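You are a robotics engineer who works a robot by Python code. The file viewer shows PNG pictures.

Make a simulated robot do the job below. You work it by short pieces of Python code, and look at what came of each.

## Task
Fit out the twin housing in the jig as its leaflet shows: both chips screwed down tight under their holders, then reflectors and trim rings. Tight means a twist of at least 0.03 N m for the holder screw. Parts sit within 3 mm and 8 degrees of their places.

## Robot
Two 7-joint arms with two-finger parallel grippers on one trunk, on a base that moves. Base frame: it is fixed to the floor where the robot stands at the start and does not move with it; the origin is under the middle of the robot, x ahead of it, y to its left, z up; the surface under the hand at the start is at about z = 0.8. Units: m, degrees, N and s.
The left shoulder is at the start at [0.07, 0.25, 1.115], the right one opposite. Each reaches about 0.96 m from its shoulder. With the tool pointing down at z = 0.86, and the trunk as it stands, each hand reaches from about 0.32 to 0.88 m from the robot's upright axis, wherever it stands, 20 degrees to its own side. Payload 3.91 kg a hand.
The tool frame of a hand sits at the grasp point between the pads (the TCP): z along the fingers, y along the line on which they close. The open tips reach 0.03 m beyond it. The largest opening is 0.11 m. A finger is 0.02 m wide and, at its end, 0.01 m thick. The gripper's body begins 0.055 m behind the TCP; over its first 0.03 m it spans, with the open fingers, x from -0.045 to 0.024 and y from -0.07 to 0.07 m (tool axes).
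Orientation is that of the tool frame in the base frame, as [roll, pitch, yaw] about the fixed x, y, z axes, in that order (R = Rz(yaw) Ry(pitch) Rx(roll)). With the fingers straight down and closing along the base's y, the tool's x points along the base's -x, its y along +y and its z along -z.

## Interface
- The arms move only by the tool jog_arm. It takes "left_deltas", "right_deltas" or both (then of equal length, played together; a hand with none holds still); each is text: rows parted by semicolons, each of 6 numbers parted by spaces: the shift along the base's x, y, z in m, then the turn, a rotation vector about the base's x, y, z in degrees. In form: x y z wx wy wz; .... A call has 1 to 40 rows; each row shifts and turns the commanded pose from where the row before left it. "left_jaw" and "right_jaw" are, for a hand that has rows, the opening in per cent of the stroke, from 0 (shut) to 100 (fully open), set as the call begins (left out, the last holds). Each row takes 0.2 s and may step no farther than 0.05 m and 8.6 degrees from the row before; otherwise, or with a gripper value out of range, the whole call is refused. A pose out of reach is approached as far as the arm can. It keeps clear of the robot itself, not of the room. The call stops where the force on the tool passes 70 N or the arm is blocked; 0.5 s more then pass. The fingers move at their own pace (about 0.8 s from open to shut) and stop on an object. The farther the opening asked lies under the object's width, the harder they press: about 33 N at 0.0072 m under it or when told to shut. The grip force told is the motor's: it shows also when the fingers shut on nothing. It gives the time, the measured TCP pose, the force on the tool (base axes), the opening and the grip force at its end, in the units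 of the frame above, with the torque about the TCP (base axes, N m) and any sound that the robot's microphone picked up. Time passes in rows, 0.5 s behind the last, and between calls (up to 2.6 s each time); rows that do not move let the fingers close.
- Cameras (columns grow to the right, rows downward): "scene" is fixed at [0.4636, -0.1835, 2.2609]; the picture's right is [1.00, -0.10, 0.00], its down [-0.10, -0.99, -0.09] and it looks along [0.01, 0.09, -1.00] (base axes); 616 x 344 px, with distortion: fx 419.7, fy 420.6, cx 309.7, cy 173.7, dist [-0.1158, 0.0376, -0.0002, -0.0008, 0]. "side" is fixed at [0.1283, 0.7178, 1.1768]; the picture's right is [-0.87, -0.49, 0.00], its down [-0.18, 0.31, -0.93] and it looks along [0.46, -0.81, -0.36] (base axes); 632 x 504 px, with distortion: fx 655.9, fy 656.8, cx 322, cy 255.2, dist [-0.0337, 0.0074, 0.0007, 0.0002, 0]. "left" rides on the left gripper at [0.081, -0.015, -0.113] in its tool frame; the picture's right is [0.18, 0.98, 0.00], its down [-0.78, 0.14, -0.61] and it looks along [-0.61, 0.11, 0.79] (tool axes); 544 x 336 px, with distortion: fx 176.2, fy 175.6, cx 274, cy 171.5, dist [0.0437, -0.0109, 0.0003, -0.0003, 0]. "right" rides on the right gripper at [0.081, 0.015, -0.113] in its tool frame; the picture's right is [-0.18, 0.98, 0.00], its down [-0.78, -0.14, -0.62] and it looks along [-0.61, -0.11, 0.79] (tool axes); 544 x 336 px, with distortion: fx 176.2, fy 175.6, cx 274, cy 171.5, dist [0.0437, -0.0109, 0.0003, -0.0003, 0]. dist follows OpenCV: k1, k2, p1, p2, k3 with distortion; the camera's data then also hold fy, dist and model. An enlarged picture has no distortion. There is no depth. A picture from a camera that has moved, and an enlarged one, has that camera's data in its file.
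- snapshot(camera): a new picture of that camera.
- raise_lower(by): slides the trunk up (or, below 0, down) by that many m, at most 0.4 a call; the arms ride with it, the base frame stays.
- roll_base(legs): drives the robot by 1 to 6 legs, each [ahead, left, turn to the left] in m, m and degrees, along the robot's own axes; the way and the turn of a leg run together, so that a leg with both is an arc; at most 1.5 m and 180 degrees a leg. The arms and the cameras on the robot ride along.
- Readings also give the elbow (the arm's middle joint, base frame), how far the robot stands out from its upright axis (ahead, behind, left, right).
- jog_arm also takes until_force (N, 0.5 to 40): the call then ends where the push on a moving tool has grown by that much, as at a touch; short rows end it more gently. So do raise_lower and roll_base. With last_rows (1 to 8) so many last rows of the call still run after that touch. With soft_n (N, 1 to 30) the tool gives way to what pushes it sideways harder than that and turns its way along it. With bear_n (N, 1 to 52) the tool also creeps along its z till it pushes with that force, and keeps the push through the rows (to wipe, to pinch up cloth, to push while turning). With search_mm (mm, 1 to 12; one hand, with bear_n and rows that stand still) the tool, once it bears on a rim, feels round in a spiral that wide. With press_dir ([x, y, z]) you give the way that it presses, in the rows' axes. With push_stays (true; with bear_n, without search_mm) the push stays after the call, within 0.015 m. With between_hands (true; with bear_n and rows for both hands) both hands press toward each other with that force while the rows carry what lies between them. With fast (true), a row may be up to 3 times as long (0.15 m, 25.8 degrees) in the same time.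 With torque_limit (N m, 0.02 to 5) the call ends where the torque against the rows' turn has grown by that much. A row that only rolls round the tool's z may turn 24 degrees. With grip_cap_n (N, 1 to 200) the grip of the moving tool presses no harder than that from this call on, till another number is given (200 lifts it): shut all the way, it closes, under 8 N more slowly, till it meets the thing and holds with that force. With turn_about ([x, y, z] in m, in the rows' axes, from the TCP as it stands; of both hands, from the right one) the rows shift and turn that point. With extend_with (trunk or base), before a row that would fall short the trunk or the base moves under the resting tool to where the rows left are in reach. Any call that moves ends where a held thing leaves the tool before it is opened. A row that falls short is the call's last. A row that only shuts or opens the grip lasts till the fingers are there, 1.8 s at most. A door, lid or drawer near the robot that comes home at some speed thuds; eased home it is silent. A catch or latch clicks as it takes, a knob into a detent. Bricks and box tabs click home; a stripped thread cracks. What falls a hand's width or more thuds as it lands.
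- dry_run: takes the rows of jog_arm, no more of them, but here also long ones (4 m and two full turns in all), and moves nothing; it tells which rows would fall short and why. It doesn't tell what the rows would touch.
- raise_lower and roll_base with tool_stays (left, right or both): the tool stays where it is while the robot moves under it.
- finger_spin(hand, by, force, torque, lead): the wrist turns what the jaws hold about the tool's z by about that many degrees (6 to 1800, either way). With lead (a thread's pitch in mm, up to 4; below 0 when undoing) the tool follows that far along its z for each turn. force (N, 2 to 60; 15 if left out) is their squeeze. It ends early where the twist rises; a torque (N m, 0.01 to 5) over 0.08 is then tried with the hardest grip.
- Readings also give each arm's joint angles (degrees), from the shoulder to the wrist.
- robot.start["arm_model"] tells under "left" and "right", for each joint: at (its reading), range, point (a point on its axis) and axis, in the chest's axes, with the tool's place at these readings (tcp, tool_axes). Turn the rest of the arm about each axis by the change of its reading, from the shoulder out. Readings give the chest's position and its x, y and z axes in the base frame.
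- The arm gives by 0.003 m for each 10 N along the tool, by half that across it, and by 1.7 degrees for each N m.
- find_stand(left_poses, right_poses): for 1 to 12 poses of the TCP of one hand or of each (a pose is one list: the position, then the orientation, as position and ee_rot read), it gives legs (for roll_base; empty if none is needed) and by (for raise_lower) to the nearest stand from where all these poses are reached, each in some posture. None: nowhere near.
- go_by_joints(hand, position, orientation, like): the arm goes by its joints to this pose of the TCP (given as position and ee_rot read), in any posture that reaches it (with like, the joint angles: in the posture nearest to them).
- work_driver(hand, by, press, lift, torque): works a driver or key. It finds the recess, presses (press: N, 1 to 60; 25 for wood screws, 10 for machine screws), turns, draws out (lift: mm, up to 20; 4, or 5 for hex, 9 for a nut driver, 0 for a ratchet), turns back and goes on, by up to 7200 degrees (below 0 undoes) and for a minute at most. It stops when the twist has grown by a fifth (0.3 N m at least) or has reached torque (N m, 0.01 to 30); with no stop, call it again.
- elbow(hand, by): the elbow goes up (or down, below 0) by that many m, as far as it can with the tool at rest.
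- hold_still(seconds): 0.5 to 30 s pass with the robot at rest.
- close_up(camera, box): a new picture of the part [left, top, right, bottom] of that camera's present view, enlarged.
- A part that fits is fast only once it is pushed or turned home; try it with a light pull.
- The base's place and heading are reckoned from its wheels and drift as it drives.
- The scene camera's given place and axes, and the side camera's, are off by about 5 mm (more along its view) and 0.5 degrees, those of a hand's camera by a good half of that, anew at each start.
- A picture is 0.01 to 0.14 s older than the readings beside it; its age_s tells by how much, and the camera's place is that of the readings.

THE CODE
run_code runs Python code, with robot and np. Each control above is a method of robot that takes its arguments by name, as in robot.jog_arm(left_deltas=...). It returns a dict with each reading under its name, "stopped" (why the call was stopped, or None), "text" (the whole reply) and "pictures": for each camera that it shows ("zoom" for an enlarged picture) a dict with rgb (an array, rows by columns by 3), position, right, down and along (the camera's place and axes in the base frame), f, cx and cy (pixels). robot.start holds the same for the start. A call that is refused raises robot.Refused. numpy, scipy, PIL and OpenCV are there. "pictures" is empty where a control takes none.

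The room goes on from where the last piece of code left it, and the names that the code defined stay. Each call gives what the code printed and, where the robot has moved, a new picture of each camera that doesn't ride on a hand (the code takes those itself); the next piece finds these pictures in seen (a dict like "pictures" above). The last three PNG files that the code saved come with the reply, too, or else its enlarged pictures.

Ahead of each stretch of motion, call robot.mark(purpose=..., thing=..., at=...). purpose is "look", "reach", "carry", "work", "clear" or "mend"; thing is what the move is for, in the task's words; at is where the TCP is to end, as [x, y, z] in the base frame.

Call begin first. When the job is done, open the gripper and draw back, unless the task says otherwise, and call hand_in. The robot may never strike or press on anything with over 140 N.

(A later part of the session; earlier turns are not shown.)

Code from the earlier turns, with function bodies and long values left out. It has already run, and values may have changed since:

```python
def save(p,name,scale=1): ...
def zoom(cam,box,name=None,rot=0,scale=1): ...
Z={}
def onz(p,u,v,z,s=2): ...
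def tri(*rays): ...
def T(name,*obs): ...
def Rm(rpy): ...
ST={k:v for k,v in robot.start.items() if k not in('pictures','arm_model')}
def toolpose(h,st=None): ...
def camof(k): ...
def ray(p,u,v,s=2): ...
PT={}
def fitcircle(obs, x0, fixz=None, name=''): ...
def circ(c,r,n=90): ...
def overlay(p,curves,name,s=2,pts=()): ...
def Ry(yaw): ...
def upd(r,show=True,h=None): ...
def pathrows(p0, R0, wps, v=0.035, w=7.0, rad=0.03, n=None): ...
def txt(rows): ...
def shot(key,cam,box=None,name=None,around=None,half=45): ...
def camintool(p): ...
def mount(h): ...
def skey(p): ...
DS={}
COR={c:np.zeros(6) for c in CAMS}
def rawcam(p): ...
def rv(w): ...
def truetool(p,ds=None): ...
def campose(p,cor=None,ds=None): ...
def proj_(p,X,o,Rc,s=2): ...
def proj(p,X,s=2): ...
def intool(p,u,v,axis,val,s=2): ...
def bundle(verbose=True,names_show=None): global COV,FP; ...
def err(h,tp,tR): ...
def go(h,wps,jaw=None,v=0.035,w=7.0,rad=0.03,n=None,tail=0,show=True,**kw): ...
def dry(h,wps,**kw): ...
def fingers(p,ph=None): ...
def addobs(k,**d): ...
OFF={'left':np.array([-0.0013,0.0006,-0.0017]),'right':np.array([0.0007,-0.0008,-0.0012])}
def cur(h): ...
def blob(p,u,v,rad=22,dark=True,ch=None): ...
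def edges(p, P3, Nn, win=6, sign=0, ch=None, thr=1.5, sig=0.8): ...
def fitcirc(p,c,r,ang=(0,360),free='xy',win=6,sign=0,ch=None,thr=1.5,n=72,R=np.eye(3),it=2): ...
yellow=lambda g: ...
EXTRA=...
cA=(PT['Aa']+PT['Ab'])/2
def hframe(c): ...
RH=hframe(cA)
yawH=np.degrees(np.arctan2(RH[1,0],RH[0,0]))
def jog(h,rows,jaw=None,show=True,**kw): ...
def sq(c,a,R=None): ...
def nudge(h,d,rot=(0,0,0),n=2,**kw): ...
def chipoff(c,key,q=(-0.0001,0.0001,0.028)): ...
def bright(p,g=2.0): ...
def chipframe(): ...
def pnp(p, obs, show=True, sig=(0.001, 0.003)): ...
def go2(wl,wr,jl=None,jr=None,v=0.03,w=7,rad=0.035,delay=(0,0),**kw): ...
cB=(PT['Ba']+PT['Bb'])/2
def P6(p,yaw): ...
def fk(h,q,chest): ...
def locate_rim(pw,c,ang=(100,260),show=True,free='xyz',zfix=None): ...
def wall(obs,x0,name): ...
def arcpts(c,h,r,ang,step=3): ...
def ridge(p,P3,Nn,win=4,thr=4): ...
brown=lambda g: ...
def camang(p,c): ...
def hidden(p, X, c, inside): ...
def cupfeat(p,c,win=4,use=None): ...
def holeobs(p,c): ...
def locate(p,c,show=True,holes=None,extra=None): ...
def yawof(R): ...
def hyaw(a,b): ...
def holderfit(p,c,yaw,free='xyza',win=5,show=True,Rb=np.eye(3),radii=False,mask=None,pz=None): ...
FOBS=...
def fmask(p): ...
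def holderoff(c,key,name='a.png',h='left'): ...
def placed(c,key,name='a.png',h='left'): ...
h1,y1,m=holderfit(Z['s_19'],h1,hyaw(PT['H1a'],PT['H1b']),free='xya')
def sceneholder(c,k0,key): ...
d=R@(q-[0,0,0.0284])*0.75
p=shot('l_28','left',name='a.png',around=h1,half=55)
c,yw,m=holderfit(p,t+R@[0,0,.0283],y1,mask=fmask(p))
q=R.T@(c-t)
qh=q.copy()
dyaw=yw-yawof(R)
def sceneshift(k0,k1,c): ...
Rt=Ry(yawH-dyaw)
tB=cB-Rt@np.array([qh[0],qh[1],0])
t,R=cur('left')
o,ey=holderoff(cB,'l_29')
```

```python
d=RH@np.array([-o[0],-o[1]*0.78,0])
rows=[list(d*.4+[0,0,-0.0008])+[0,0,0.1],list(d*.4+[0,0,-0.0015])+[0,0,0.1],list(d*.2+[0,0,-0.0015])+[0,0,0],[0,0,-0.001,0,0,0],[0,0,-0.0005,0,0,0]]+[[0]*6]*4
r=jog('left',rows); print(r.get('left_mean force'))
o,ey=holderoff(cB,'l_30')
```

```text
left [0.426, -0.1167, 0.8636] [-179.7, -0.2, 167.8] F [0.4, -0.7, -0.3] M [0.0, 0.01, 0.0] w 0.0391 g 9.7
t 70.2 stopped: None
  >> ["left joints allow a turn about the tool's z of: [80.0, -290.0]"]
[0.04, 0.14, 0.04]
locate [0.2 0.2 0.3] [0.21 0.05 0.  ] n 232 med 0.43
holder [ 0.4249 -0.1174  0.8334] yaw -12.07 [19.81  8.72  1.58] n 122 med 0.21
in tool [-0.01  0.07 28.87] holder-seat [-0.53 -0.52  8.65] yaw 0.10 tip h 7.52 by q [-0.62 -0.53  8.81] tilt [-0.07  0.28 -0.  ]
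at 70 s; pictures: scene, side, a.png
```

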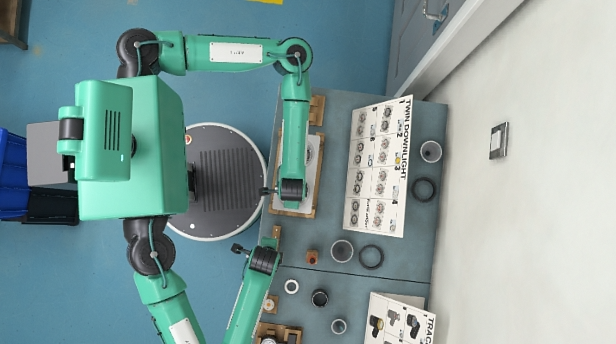

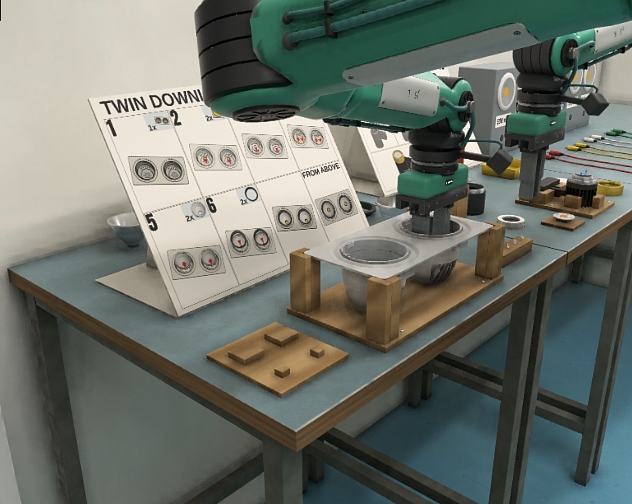

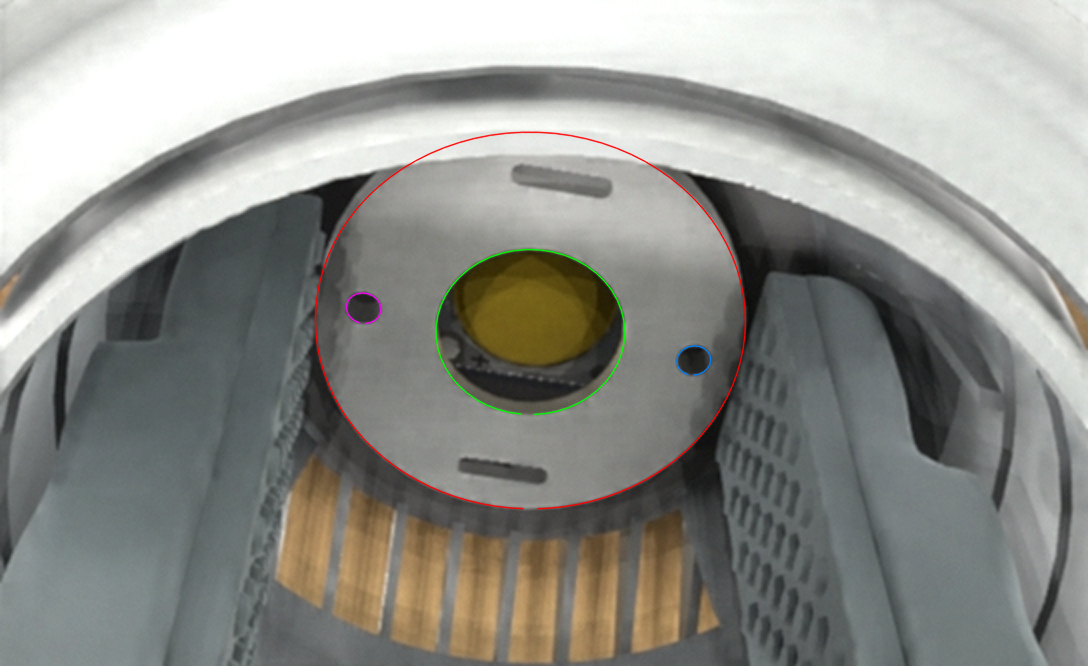

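```python
d=RH@np.array([0.0005,0.00045,-0.0016])
rows=[list(d*f)+[0,0,0] for f in(.4,.4,.2)]+[[0]*6]*4
r=jog('left',rows); print(r.get('left_mean force'))
o,ey=holderoff(cB,'l_31')
```

```text
left [0.428, -0.1165, 0.8616] [-179.7, -0.2, 167.8] F [-0.6, 0.5, 0.0] M [0.03, 0.0, 0.0] w 0.0391 g 9.9
t 71.7 stopped: None
  >> ["left joints allow a turn about the tool's z of: [80.0, -290.0]"]
[-0.01, 0.04, 0.32]
locate [ 0.5 -0.5 -0.9] [ 0.22  0.12 -0.  ] n 224 med 0.47
holder [ 0.4259 -0.1171  0.8316] yaw -11.91 [19.81  8.72  1.58] n 125 med 0.20
in tool [ 0.01  0.05 28.87] holder-seat [ 0.33 -0.02  6.83] yaw 0.26 tip h 5.70 by q [ 0.25 -0.01  6.98] tilt [-0.08  0.27 -0.  ]
at 72 s; pictures: scene, side, a.png
```

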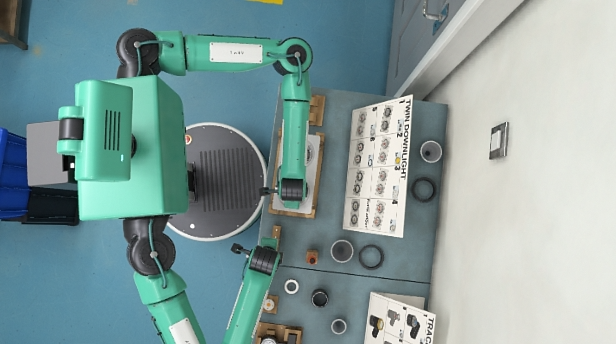

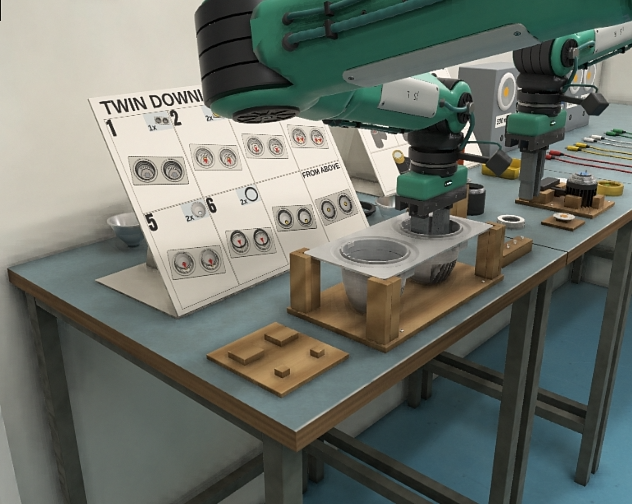

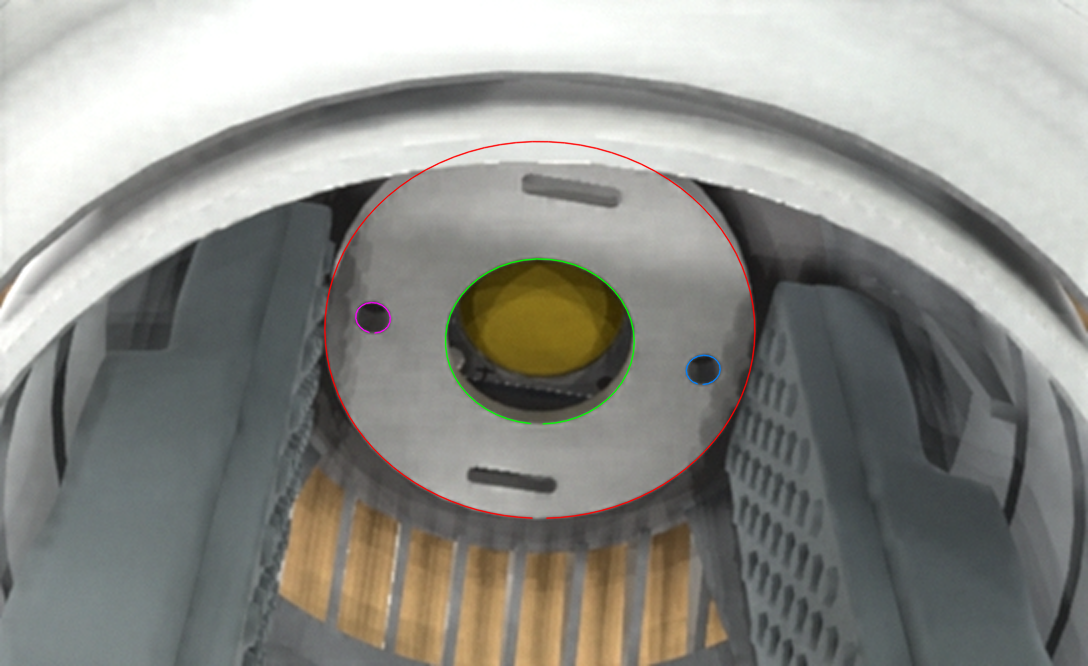

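```python
d=RH@np.array([-0.0003,-0.00005,0.0])
rows=[list(d)+[0,0,-0.1]]+[[0]*6]*4
r=jog('left',rows); print(r.get('left_mean force'))
o,ey=holderoff(cB,'l_32')
```

```text
left [0.4265, -0.1163, 0.8623] [-179.7, -0.2, 167.8] F [0.4, -0.7, -0.3] M [-0.03, -0.01, 0.02] w 0.0391 g 9.1
t 72.8 stopped: None
  >> ["left joints allow a turn about the tool's z of: [80.0, -290.0]"]
[0.1, 0.04, 0.14]
locate [ 0.1 -0.4 -0.2] [ 0.11  0.05 -0.  ] n 222 med 0.46
holder [ 0.4249 -0.1168  0.8317] yaw -12.01 [19.81  8.72  1.58] n 120 med 0.17
in tool [ 0.01  0.07 28.86] holder-seat [-0.72  0.1   6.97] yaw 0.16 tip h 5.82 by q [-0.8   0.1   7.11] tilt [-0.07  0.28 -0.  ]
at 73 s; pictures: scene, side, a.png
```

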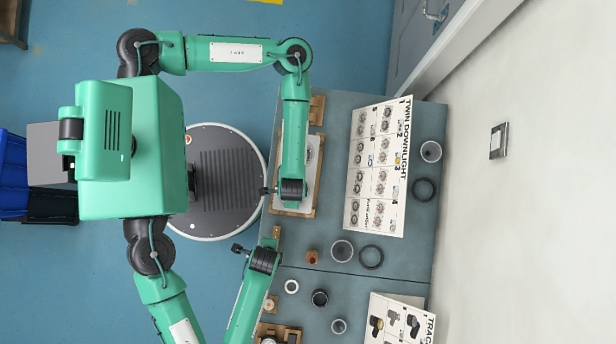

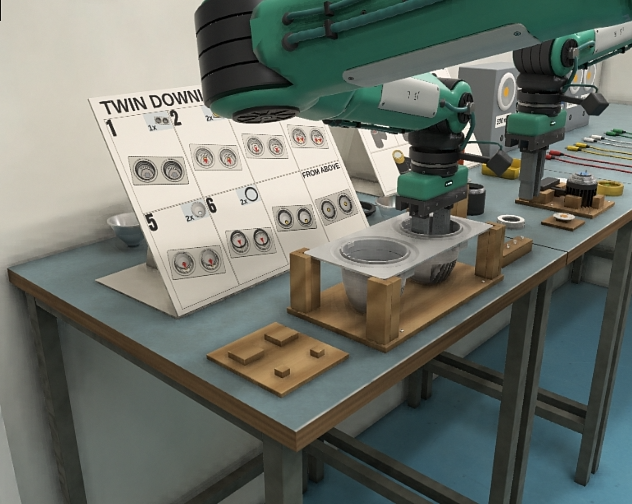

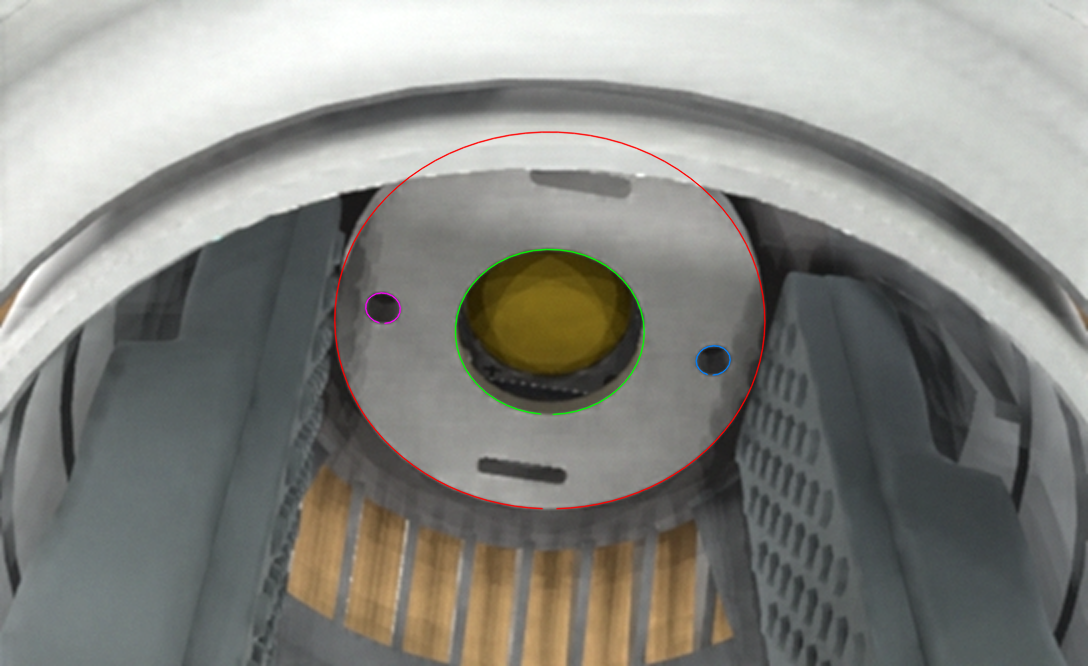

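```python
for i in range(2):
    upd(robot.hold_still(seconds=0.7),h='left'); 
    k=Z['l_32']['_k']; DS.pop(k,None)
    o,ey=holderoff(cB,'l_33')
    DS.pop(Z['l_33']['_k'],None)
```

```text
left [0.4264, -0.1163, 0.8623] [-179.7, -0.2, 167.8] F [-0.7, -0.1, 0.3] M [-0.01, 0.05, 0.03] w 0.0391 g 9.1
t 73.5 stopped: None
locate [ 0.1 -0.4 -0.2] [ 0.1   0.05 -0.  ] n 224 med 0.44
holder [ 0.4249 -0.1168  0.8317] yaw -12.00 [19.81  8.72  1.58] n 121 med 0.17
in tool [ 0.01  0.07 28.86] holder-seat [-0.73  0.09  6.96] yaw 0.17 tip h 5.81 by q [-0.81  0.09  7.1 ] tilt [-0.08  0.29 -0.  ]
left [0.4264, -0.1164, 0.8624] [-179.7, -0.2, 167.8] F [0.1, 0.6, 0.5] M [0.02, 0.01, 0.0] w 0.0391 g 10.2
t 74.2 stopped: None
locate [ 0.1 -0.4 -0.2] [ 0.12  0.05 -0.  ] n 224 med 0.42
holder [ 0.4249 -0.1168  0.8317] yaw -12.01 [19.81  8.72  1.58] n 121 med 0.15
in tool [ 0.01  0.07 28.86] holder-seat [-0.72  0.09  6.95] yaw 0.16 tip h 5.81 by q [-0.81  0.09  7.1 ] tilt [-0.06  0.28 -0.  ]
at 74 s; pictures: scene, side, a.png
```

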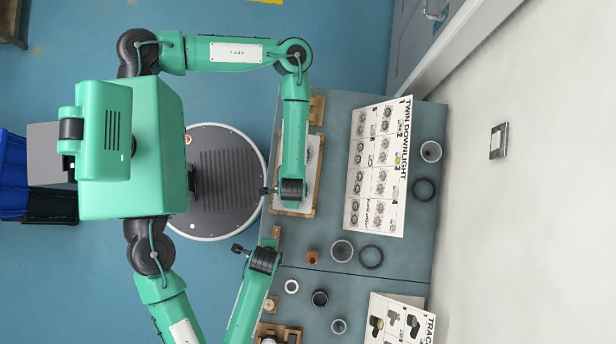

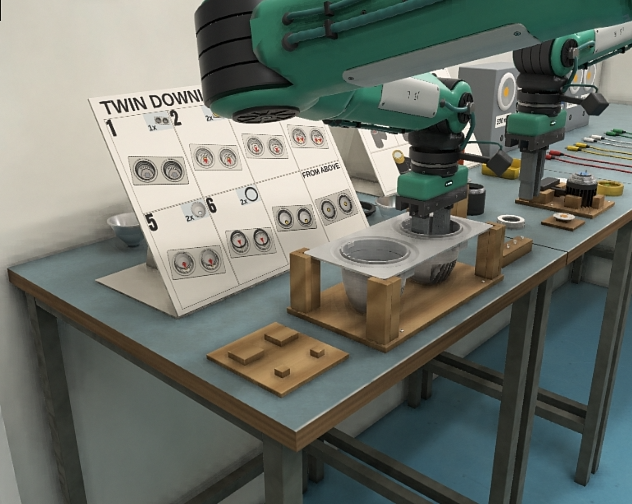

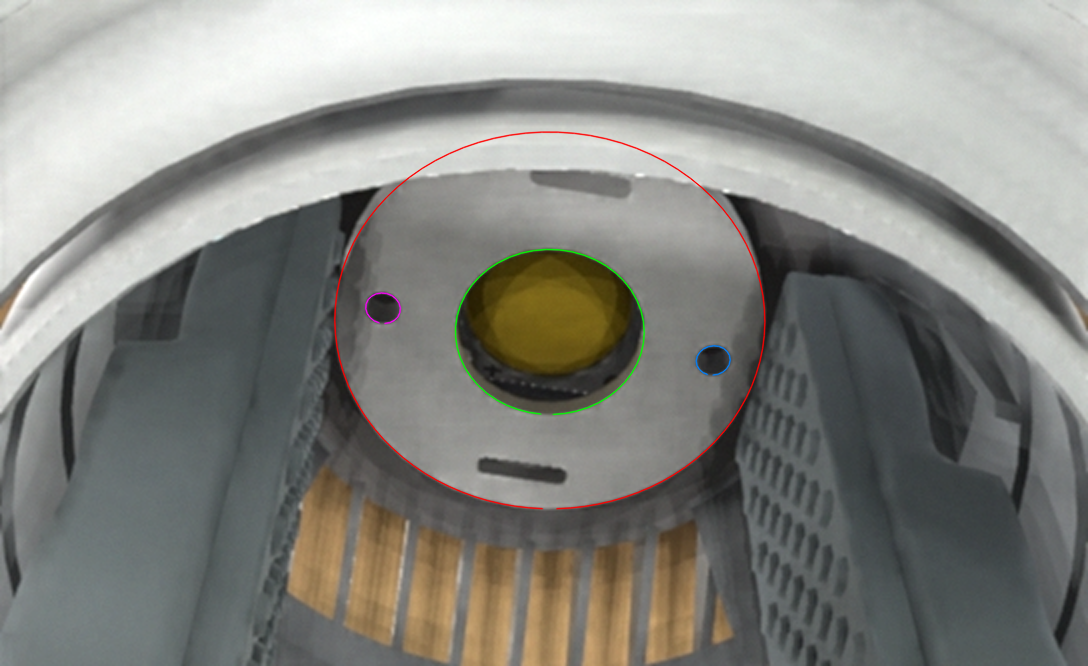

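```python
j0=np.array(ST['left_joint angles'])
d=RH@np.array([0.00015,0,0.0])
r=jog('left',[list(d)+[0,0,0]]+[[0]*6]*3); print(np.array(ST['left_joint angles'])-j0,ST['chest position'])
o,ey=holderoff(cB,'l_34')
```

```text
left [0.4258, -0.1172, 0.8615] [-179.7, -0.2, 167.8] F [-0.1, -0.3, 0.0] M [-0.02, 0.01, -0.01] w 0.0391 g 9.2
t 75.1 stopped: None
  >> ["left joints allow a turn about the tool's z of: [80.0, -290.0]"]
[ 0.   0.   0.  -0.2  0.   0.  -0.1] [0.0042, -0.0028, 1.2455]
locate [-0.2 -0.4 -1.2] [0.21 0.08 0.  ] n 219 med 0.45
holder [ 0.4258 -0.1168  0.8309] yaw -11.95 [19.81  8.72  1.58] n 123 med 0.20
in tool [ 0.    0.07 28.89] holder-seat [0.18 0.3  6.15] yaw 0.21 tip h 5.05 by q [0.09 0.3  6.33] tilt [-0.08  0.29 -0.  ]
at 75 s; pictures: scene, side, a.png
```

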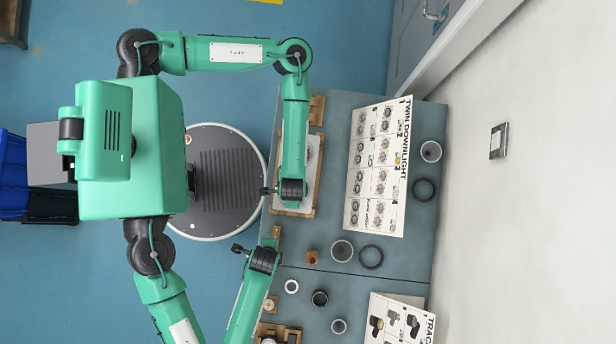

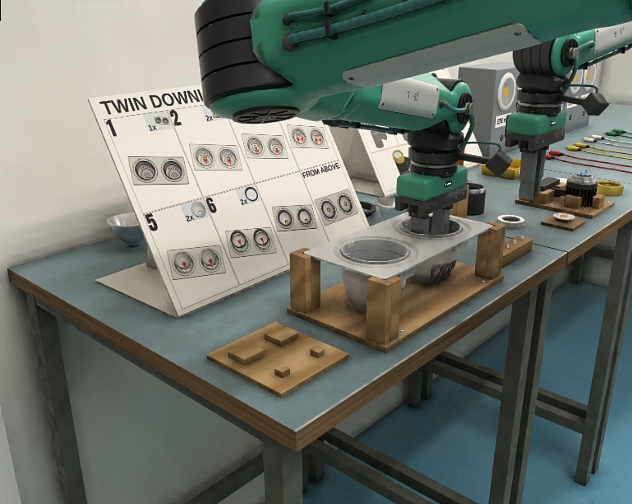

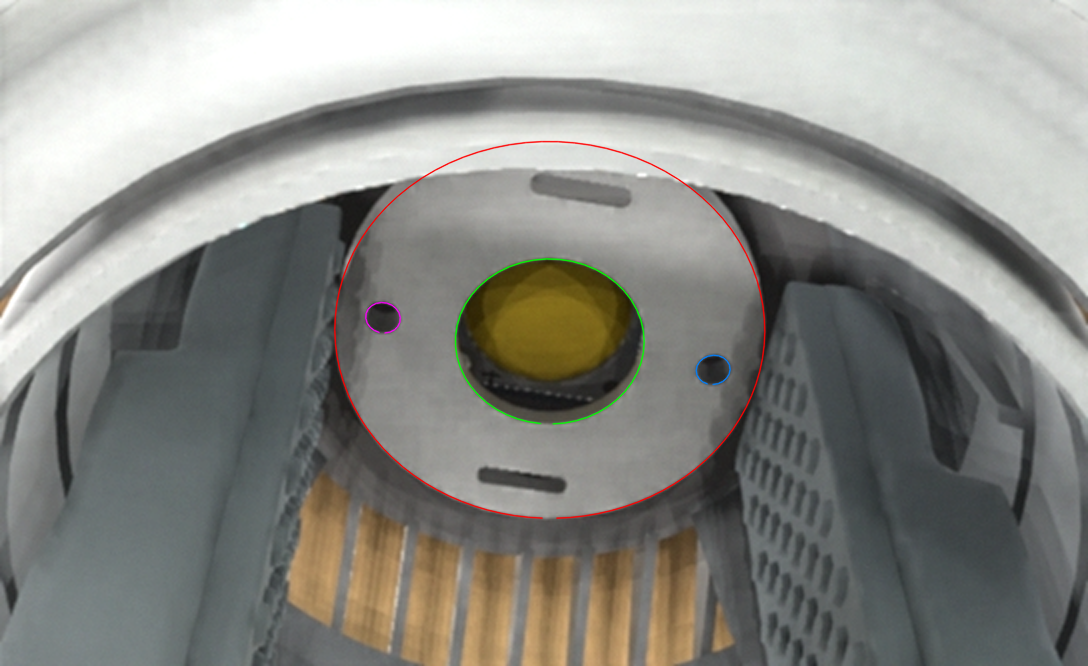

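```python
robot.mark(purpose='clear',thing='holder',at=[float(tB[0]),float(tB[1]),0.90])
rows=[[0,0,0,0,0,0]]*2+[[0,0,z,0,0,0] for z in(0.001,0.004,0.01,0.012,0.008,0.003)]+[[0]*6]
jog('left',rows,jaw=0.0423)
cc,yw=placed(cB,'l_35')
```

```text
left [0.4279, -0.1163, 0.8983] [-179.7, 0.3, 167.9] F [0.5, 0.2, -0.9] M [0.0, 0.02, 0.0] w 0.0422 g 0.0
t 77.1 stopped: None
  >> ["left joints allow a turn about the tool's z of: [80.0, -280.0]"]
locate [-0.4 -1.3 -1.4] [0.22 0.   0.  ] n 270 med 0.41
holder [ 0.4254 -0.1166  0.8283] yaw -12.16 [19.81  8.72  1.58] n 172 med 0.21
holder-seat [-0.2   0.37  3.47] yaw 0.01
at 77 s; pictures: scene, side, a.png
```

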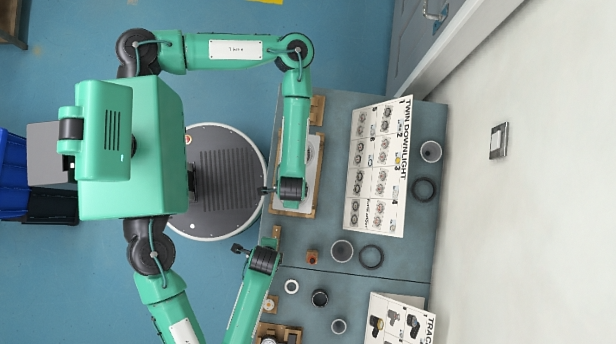

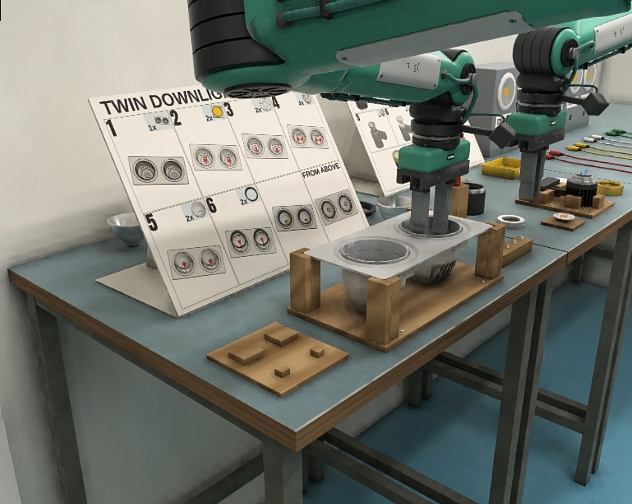

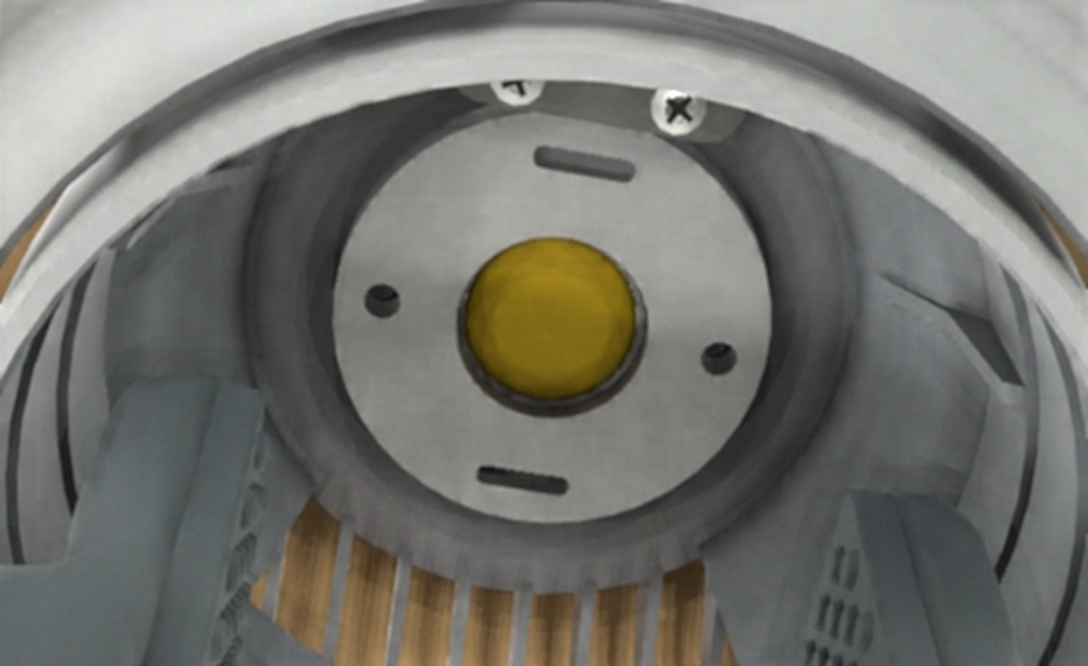

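```python
q=shot('r_36','right',name='a.png',around=(PT['s3']+PT['s4'])/2+[0,0,0.03],half=62)
t,R=truetool(q); print(t,ST['right_position'])
s=shot('s_36','side',[485,165,590,255],'b.png')
overlay(s,fingers(s,q),'c.png')
```

```text
[ 0.336  -0.3065  0.9233] [0.3346, -0.3076, 0.9244]
at 77 s; pictures: a.png, b.png, c.png
```

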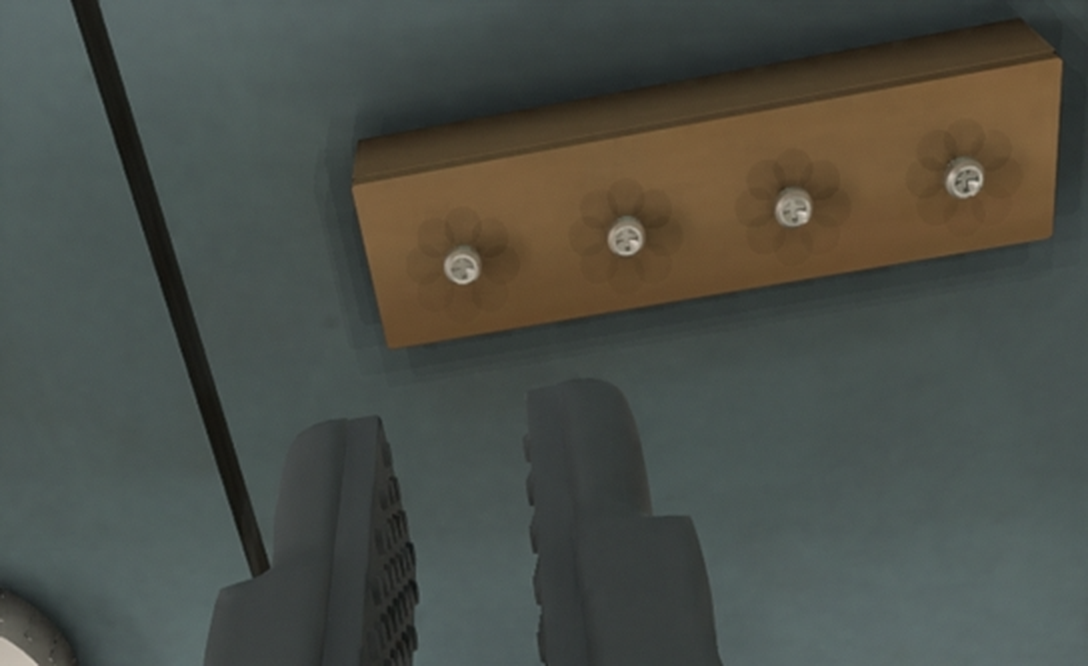

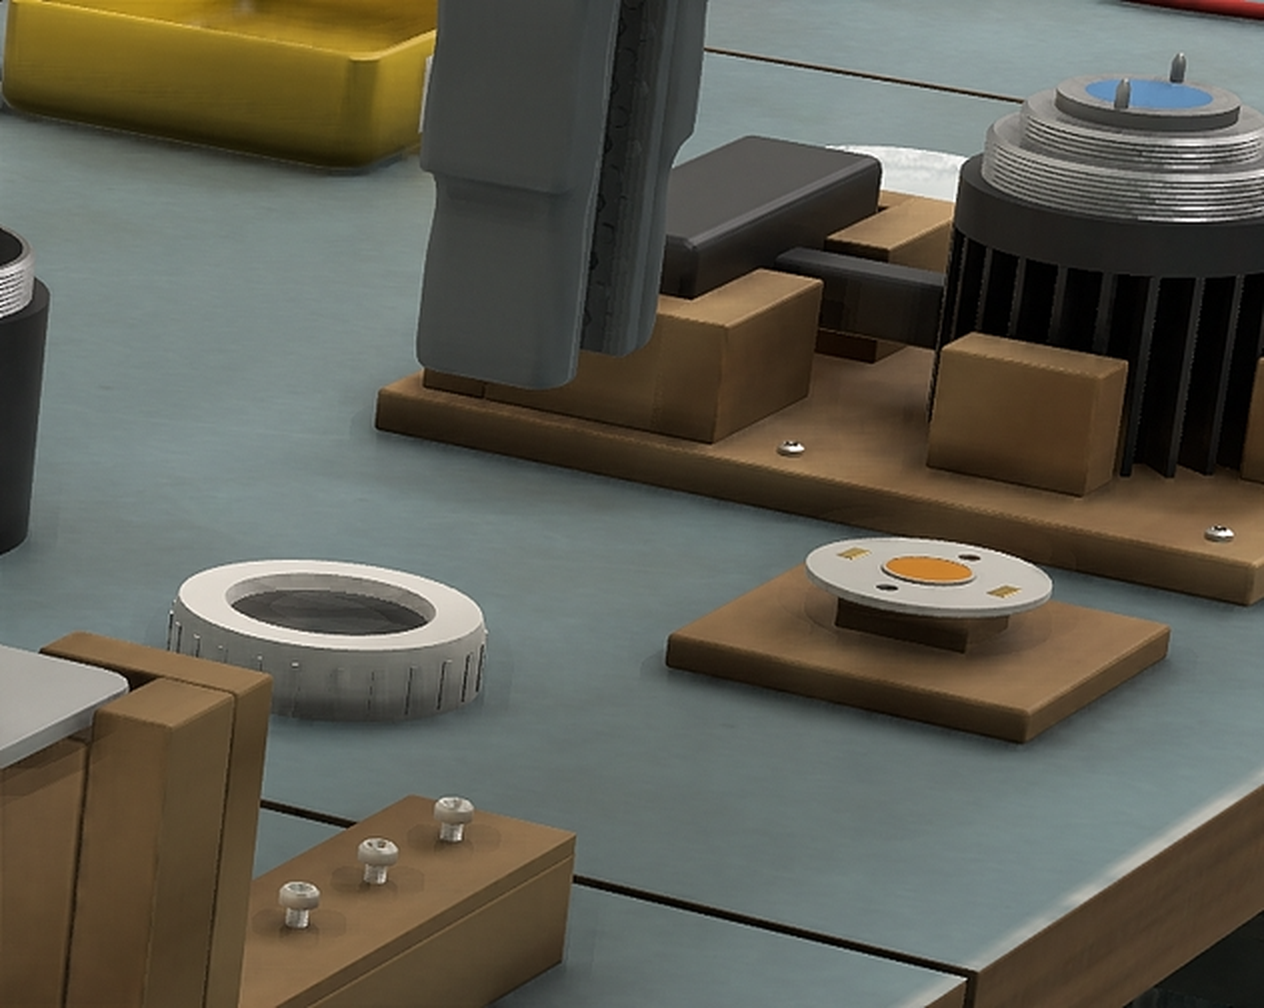

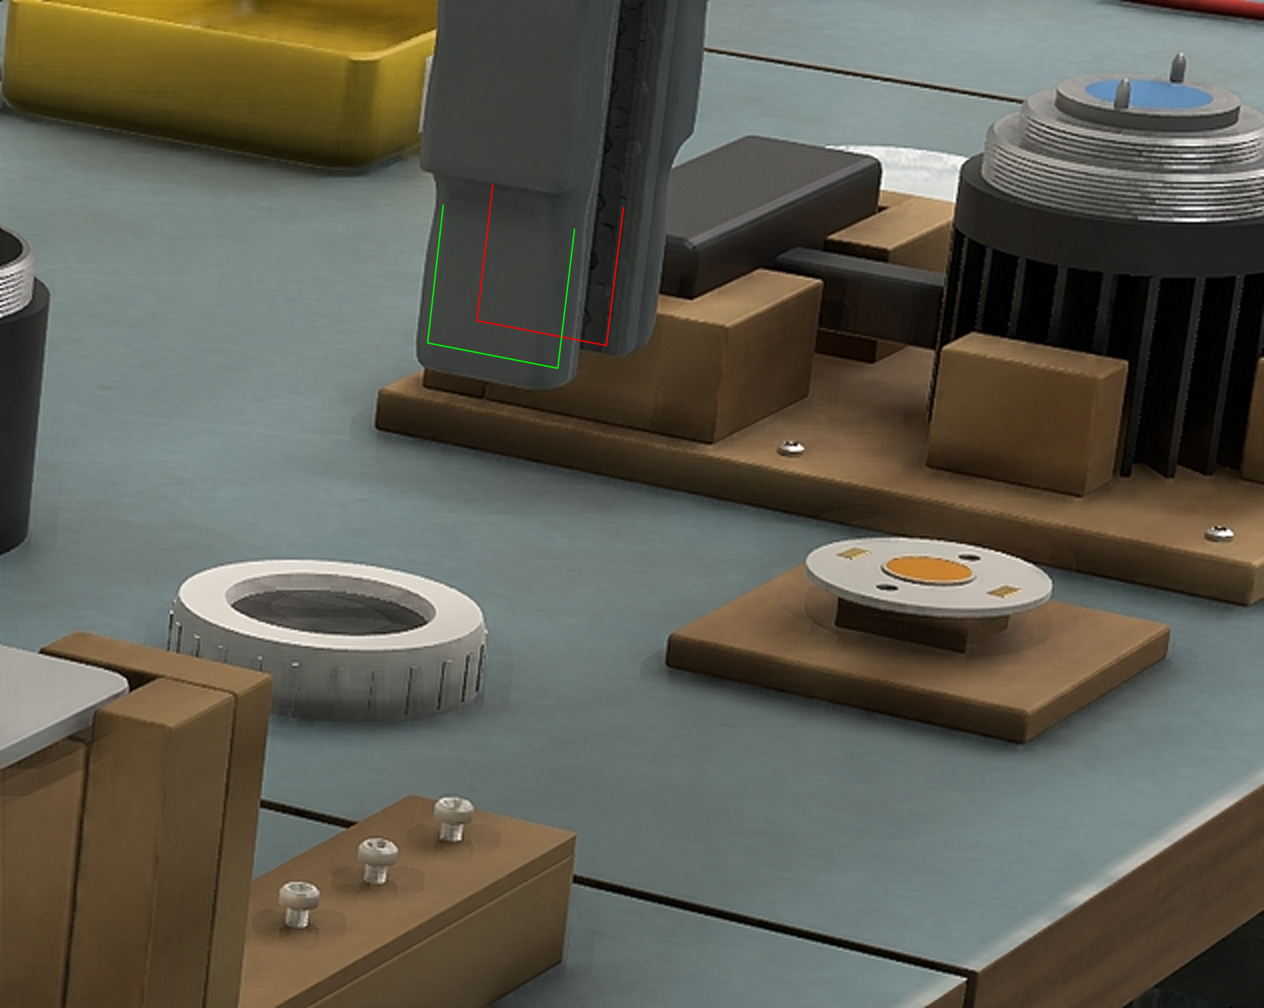

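```python
addobs('r_36',s4=(463,269),s3=(626,240),s2=(794.5,211),s1=(966,181),rack1=(352,187),rack2=(389,348),rack3=(1062,58),rack4=(1052,237))
addobs('s_36',s2=(299,890),s3=(378,846),s4=(454,805),rack1=(576,834),rack2=(412,796))
addobs('r_scr',rack3=(879,222),rack4=(878,452))
addobs('s_scr',s2=(593,487),s3=(740,406),s4=(883,328),rack1=(1111,387),rack2=(801,313))
FOBS+=[('r_36',381,416,1,-1,'r_36'),('r_36',528,391,1,1,'r_36'),('s_36',611,353,1,-1,'r_36'),('s_36',573,377,1,1,'r_36')]
EXTRA.append(lambda P:[(P['s1'][2]-P['s2'][2])/1e-4,(P['s3'][2]-P['s2'][2])/1e-4,(P['s4'][2]-P['s2'][2])/1e-4]+[(P['rack%d'%i][2]-P['rack1'][2])/1e-4 for i in(2,3,4)])
DSk=dict(DS); CORk={k:v.copy() for k,v in COR.items()}; PTk={k:v.copy() for k,v in PT.items()}
bundle(names_show=['s1','s2','s3','s4','rack1','rack2','rack3','rack4','Aa','Ab','Ba','Bb'])
print(cA,cB)
```

```text
rms 0.5987147715989082 FP [0.0097 0.0008 0.03  ]
scene [ 2.2 -0.8  1.3] [-0.06  0.21 -0.49]
side [-0.6  1.5  0.7] [-0.01 -0.14 -0.09]
left [ 0.6 -0.9  3.2] [ 0.1  -0.03 -0.17]
right [-1.1 -0.1 -5.3] [ 0.12 -0.06  0.12]
  l_4 [ 0.8 -0.4  0.3] [-0.02 -0.03 -0.01]  true-reading [-0.9 -0.8 -1.6] [ 0.02  0.01 -0.16]
  l_1y [-0.2  0.5  0. ] [ 0.04 -0.11  0.01]  true-reading [-1.6  0.2 -2.1] [ 0.11 -0.01  0.03]
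  l_2 [ 0.5 -0.5  0.2] [0.   0.13 0.  ]  true-reading [-1.1  1.  -1.3] [ 0.06 -0.02 -0.07]
  l_3 [-0.1 -0.3  0.1] [-0.01  0.   -0.01]  true-reading [-0.7 -0.7 -2.9] [ 0.16  0.03 -0.05]
  l_19 [ 0.1 -0.1 -0. ] [ 0.04  0.01 -0.02]  true-reading [-1.  -1.1 -1.6] [0.13 0.09 0.03]
  l_f2 [0.2 0.3 0.3] [0.02 0.06 0.03]  true-reading [-1.5  0.9 -1.6] [-0.06 -0.12 -0.12]
  l_9 [0.1 0.4 0.4] [-0.02 -0.1   0.13]  true-reading [-1.4 -0.3 -1.4] [ 0.06 -0.11  0.09]
  r_36 [-1.2 -0.1 -0.7] [-0.05  0.16  0.03]  true-reading [ 0.2  1.  -1.8] [ 0.   -0.01  0.04]
  r_f1 [-0.3  0.4 -0.2] [ 0.06 -0.06 -0.04]  true-reading [ 1.1 -0.4 -1.2] [ 0.07 -0.06 -0.01]
  r_4 [-0.1 -0.2 -0.1] [-0.05  0.02  0.02]  true-reading [-0.5  0.   0.8] [-0.06  0.07 -0.04]
big [(('c2a', 's_chip'), -3.3), (('f', 's_36', 1, -1), 3.0)]
Ba [ 0.4291 -0.1018  0.8249] [0.5 0.5 0.6]
Bb [ 0.4226 -0.132   0.8249] [0.5 0.5 0.6]
Aa [0.4562 0.024  0.8249] [0.4 0.4 0.6]
s1 [ 0.3535 -0.2385  0.8241] [0.6 0.6 0.7]
s2 [ 0.3484 -0.2618  0.8241] [0.6 0.6 0.7]
s3 [ 0.3433 -0.2852  0.8241] [0.7 0.6 0.7]
s4 [ 0.3382 -0.3086  0.8241] [0.7 0.6 0.7]
rack1 [ 0.3228 -0.3195  0.8187] [0.7 0.7 0.7]
rack2 [ 0.3479 -0.3249  0.8187] [0.7 0.7 0.7]
Ab [ 0.4496 -0.0063  0.8249] [0.5 0.4 0.6]
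rack3 [ 0.344  -0.2219  0.8187] [0.6 0.6 0.7]
rack4 [ 0.3692 -0.2275  0.8187] [0.6 0.6 0.7]
[0.4528 0.0089 0.8248] [ 0.4255 -0.117   0.8248]
at 77 s; pictures: none, as the robot has not moved
```

```python
for k in DSk:
    if k not in DS: DS[k]=DSk[k]
cA=(PT['Aa']+PT['Ab'])/2+[0,0.0002,0]; cB=(PT['Ba']+PT['Bb'])/2+[0,0.0002,0]; cB[2]=cA[2]
OFF['right']=np.array([0.0003,0.0002,-0.0009])
t,R=cur('left'); sc=PT['s4']
wl=[([t[0],t[1],0.97],Ry(yawH)),([0.50,0.22,1.05],Ry(yawH))]
wr=[([sc[0],sc[1],sc[2]+0.03+0.003],Ry(yawH))]
robot.mark(purpose='reach',thing='holder screw',at=[float(sc[0]),float(sc[1]),float(sc[2]+0.0273)])
r=go2(wl,wr,v=0.03,delay=(0,6))
q=shot('r_37','right',name='a.png',around=sc+[0,0.008,0],half=45)
s=shot('s_37','side',[480,215,560,270],'b.png')
hB,ywB=sceneholder(cB,'scene_hous2','scene_B2'); sceneshift('scene_hous2','scene_B2',cB)
sB=shot('scene_B1','scene',around=cB,half=20,name='c.png')
```

```text
every row is in reach
left [0.5011, 0.2212, 1.0509] [-179.7, -0.4, 167.6] F [-0.1, -0.3, -0.3] M [0.05, 0.02, -0.01] w 0.0422 g 0.1
right [0.339, -0.3095, 0.8573] [-180.0, -0.2, 167.9] F [0.1, -0.4, 0.3] M [0.04, -0.02, -0.02] w 0.0139 g 0.0
t 81.1 stopped: None
  >> ["left joints allow a turn about the tool's z of: [40.0, -290.0]", "right joints allow a turn about the tool's z of: [280.0, -70.0]"]
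true [0.5005 0.2216 1.0495] err mm [ 0.46  1.64 -0.49] deg [-0.2   0.42 -0.2 ]
true [ 0.339  -0.3093  0.8568] err mm [ 0.75 -0.74 -0.37] deg [-0.02  0.18  0.12]
holder [ 0.4255 -0.1157  0.8289] yaw -12.21 [19.81  8.72  1.58] n 178 med 0.37
scene: holder - holes [-0.56  1.09  4.  ] yaw -0.27
rim [ 0.03 -0.13 59.1 ] [ 0.21  0.51 59.1 ] (np.float64(0.040761135929100224), 0.3782395178137695, 146) (np.float64(0.04052019866147148), 0.5740751975713342, 116)
groove [-0.04 -0.36 56.4 ] [-0.1   0.54 56.4 ] (np.float64(0.04469482325526132), 0.508820459964501, 164) (np.float64(0.044646972828349875), 0.5637919747840606, 180)
at 81 s; pictures: scene, side, a.png, b.png, c.png
```

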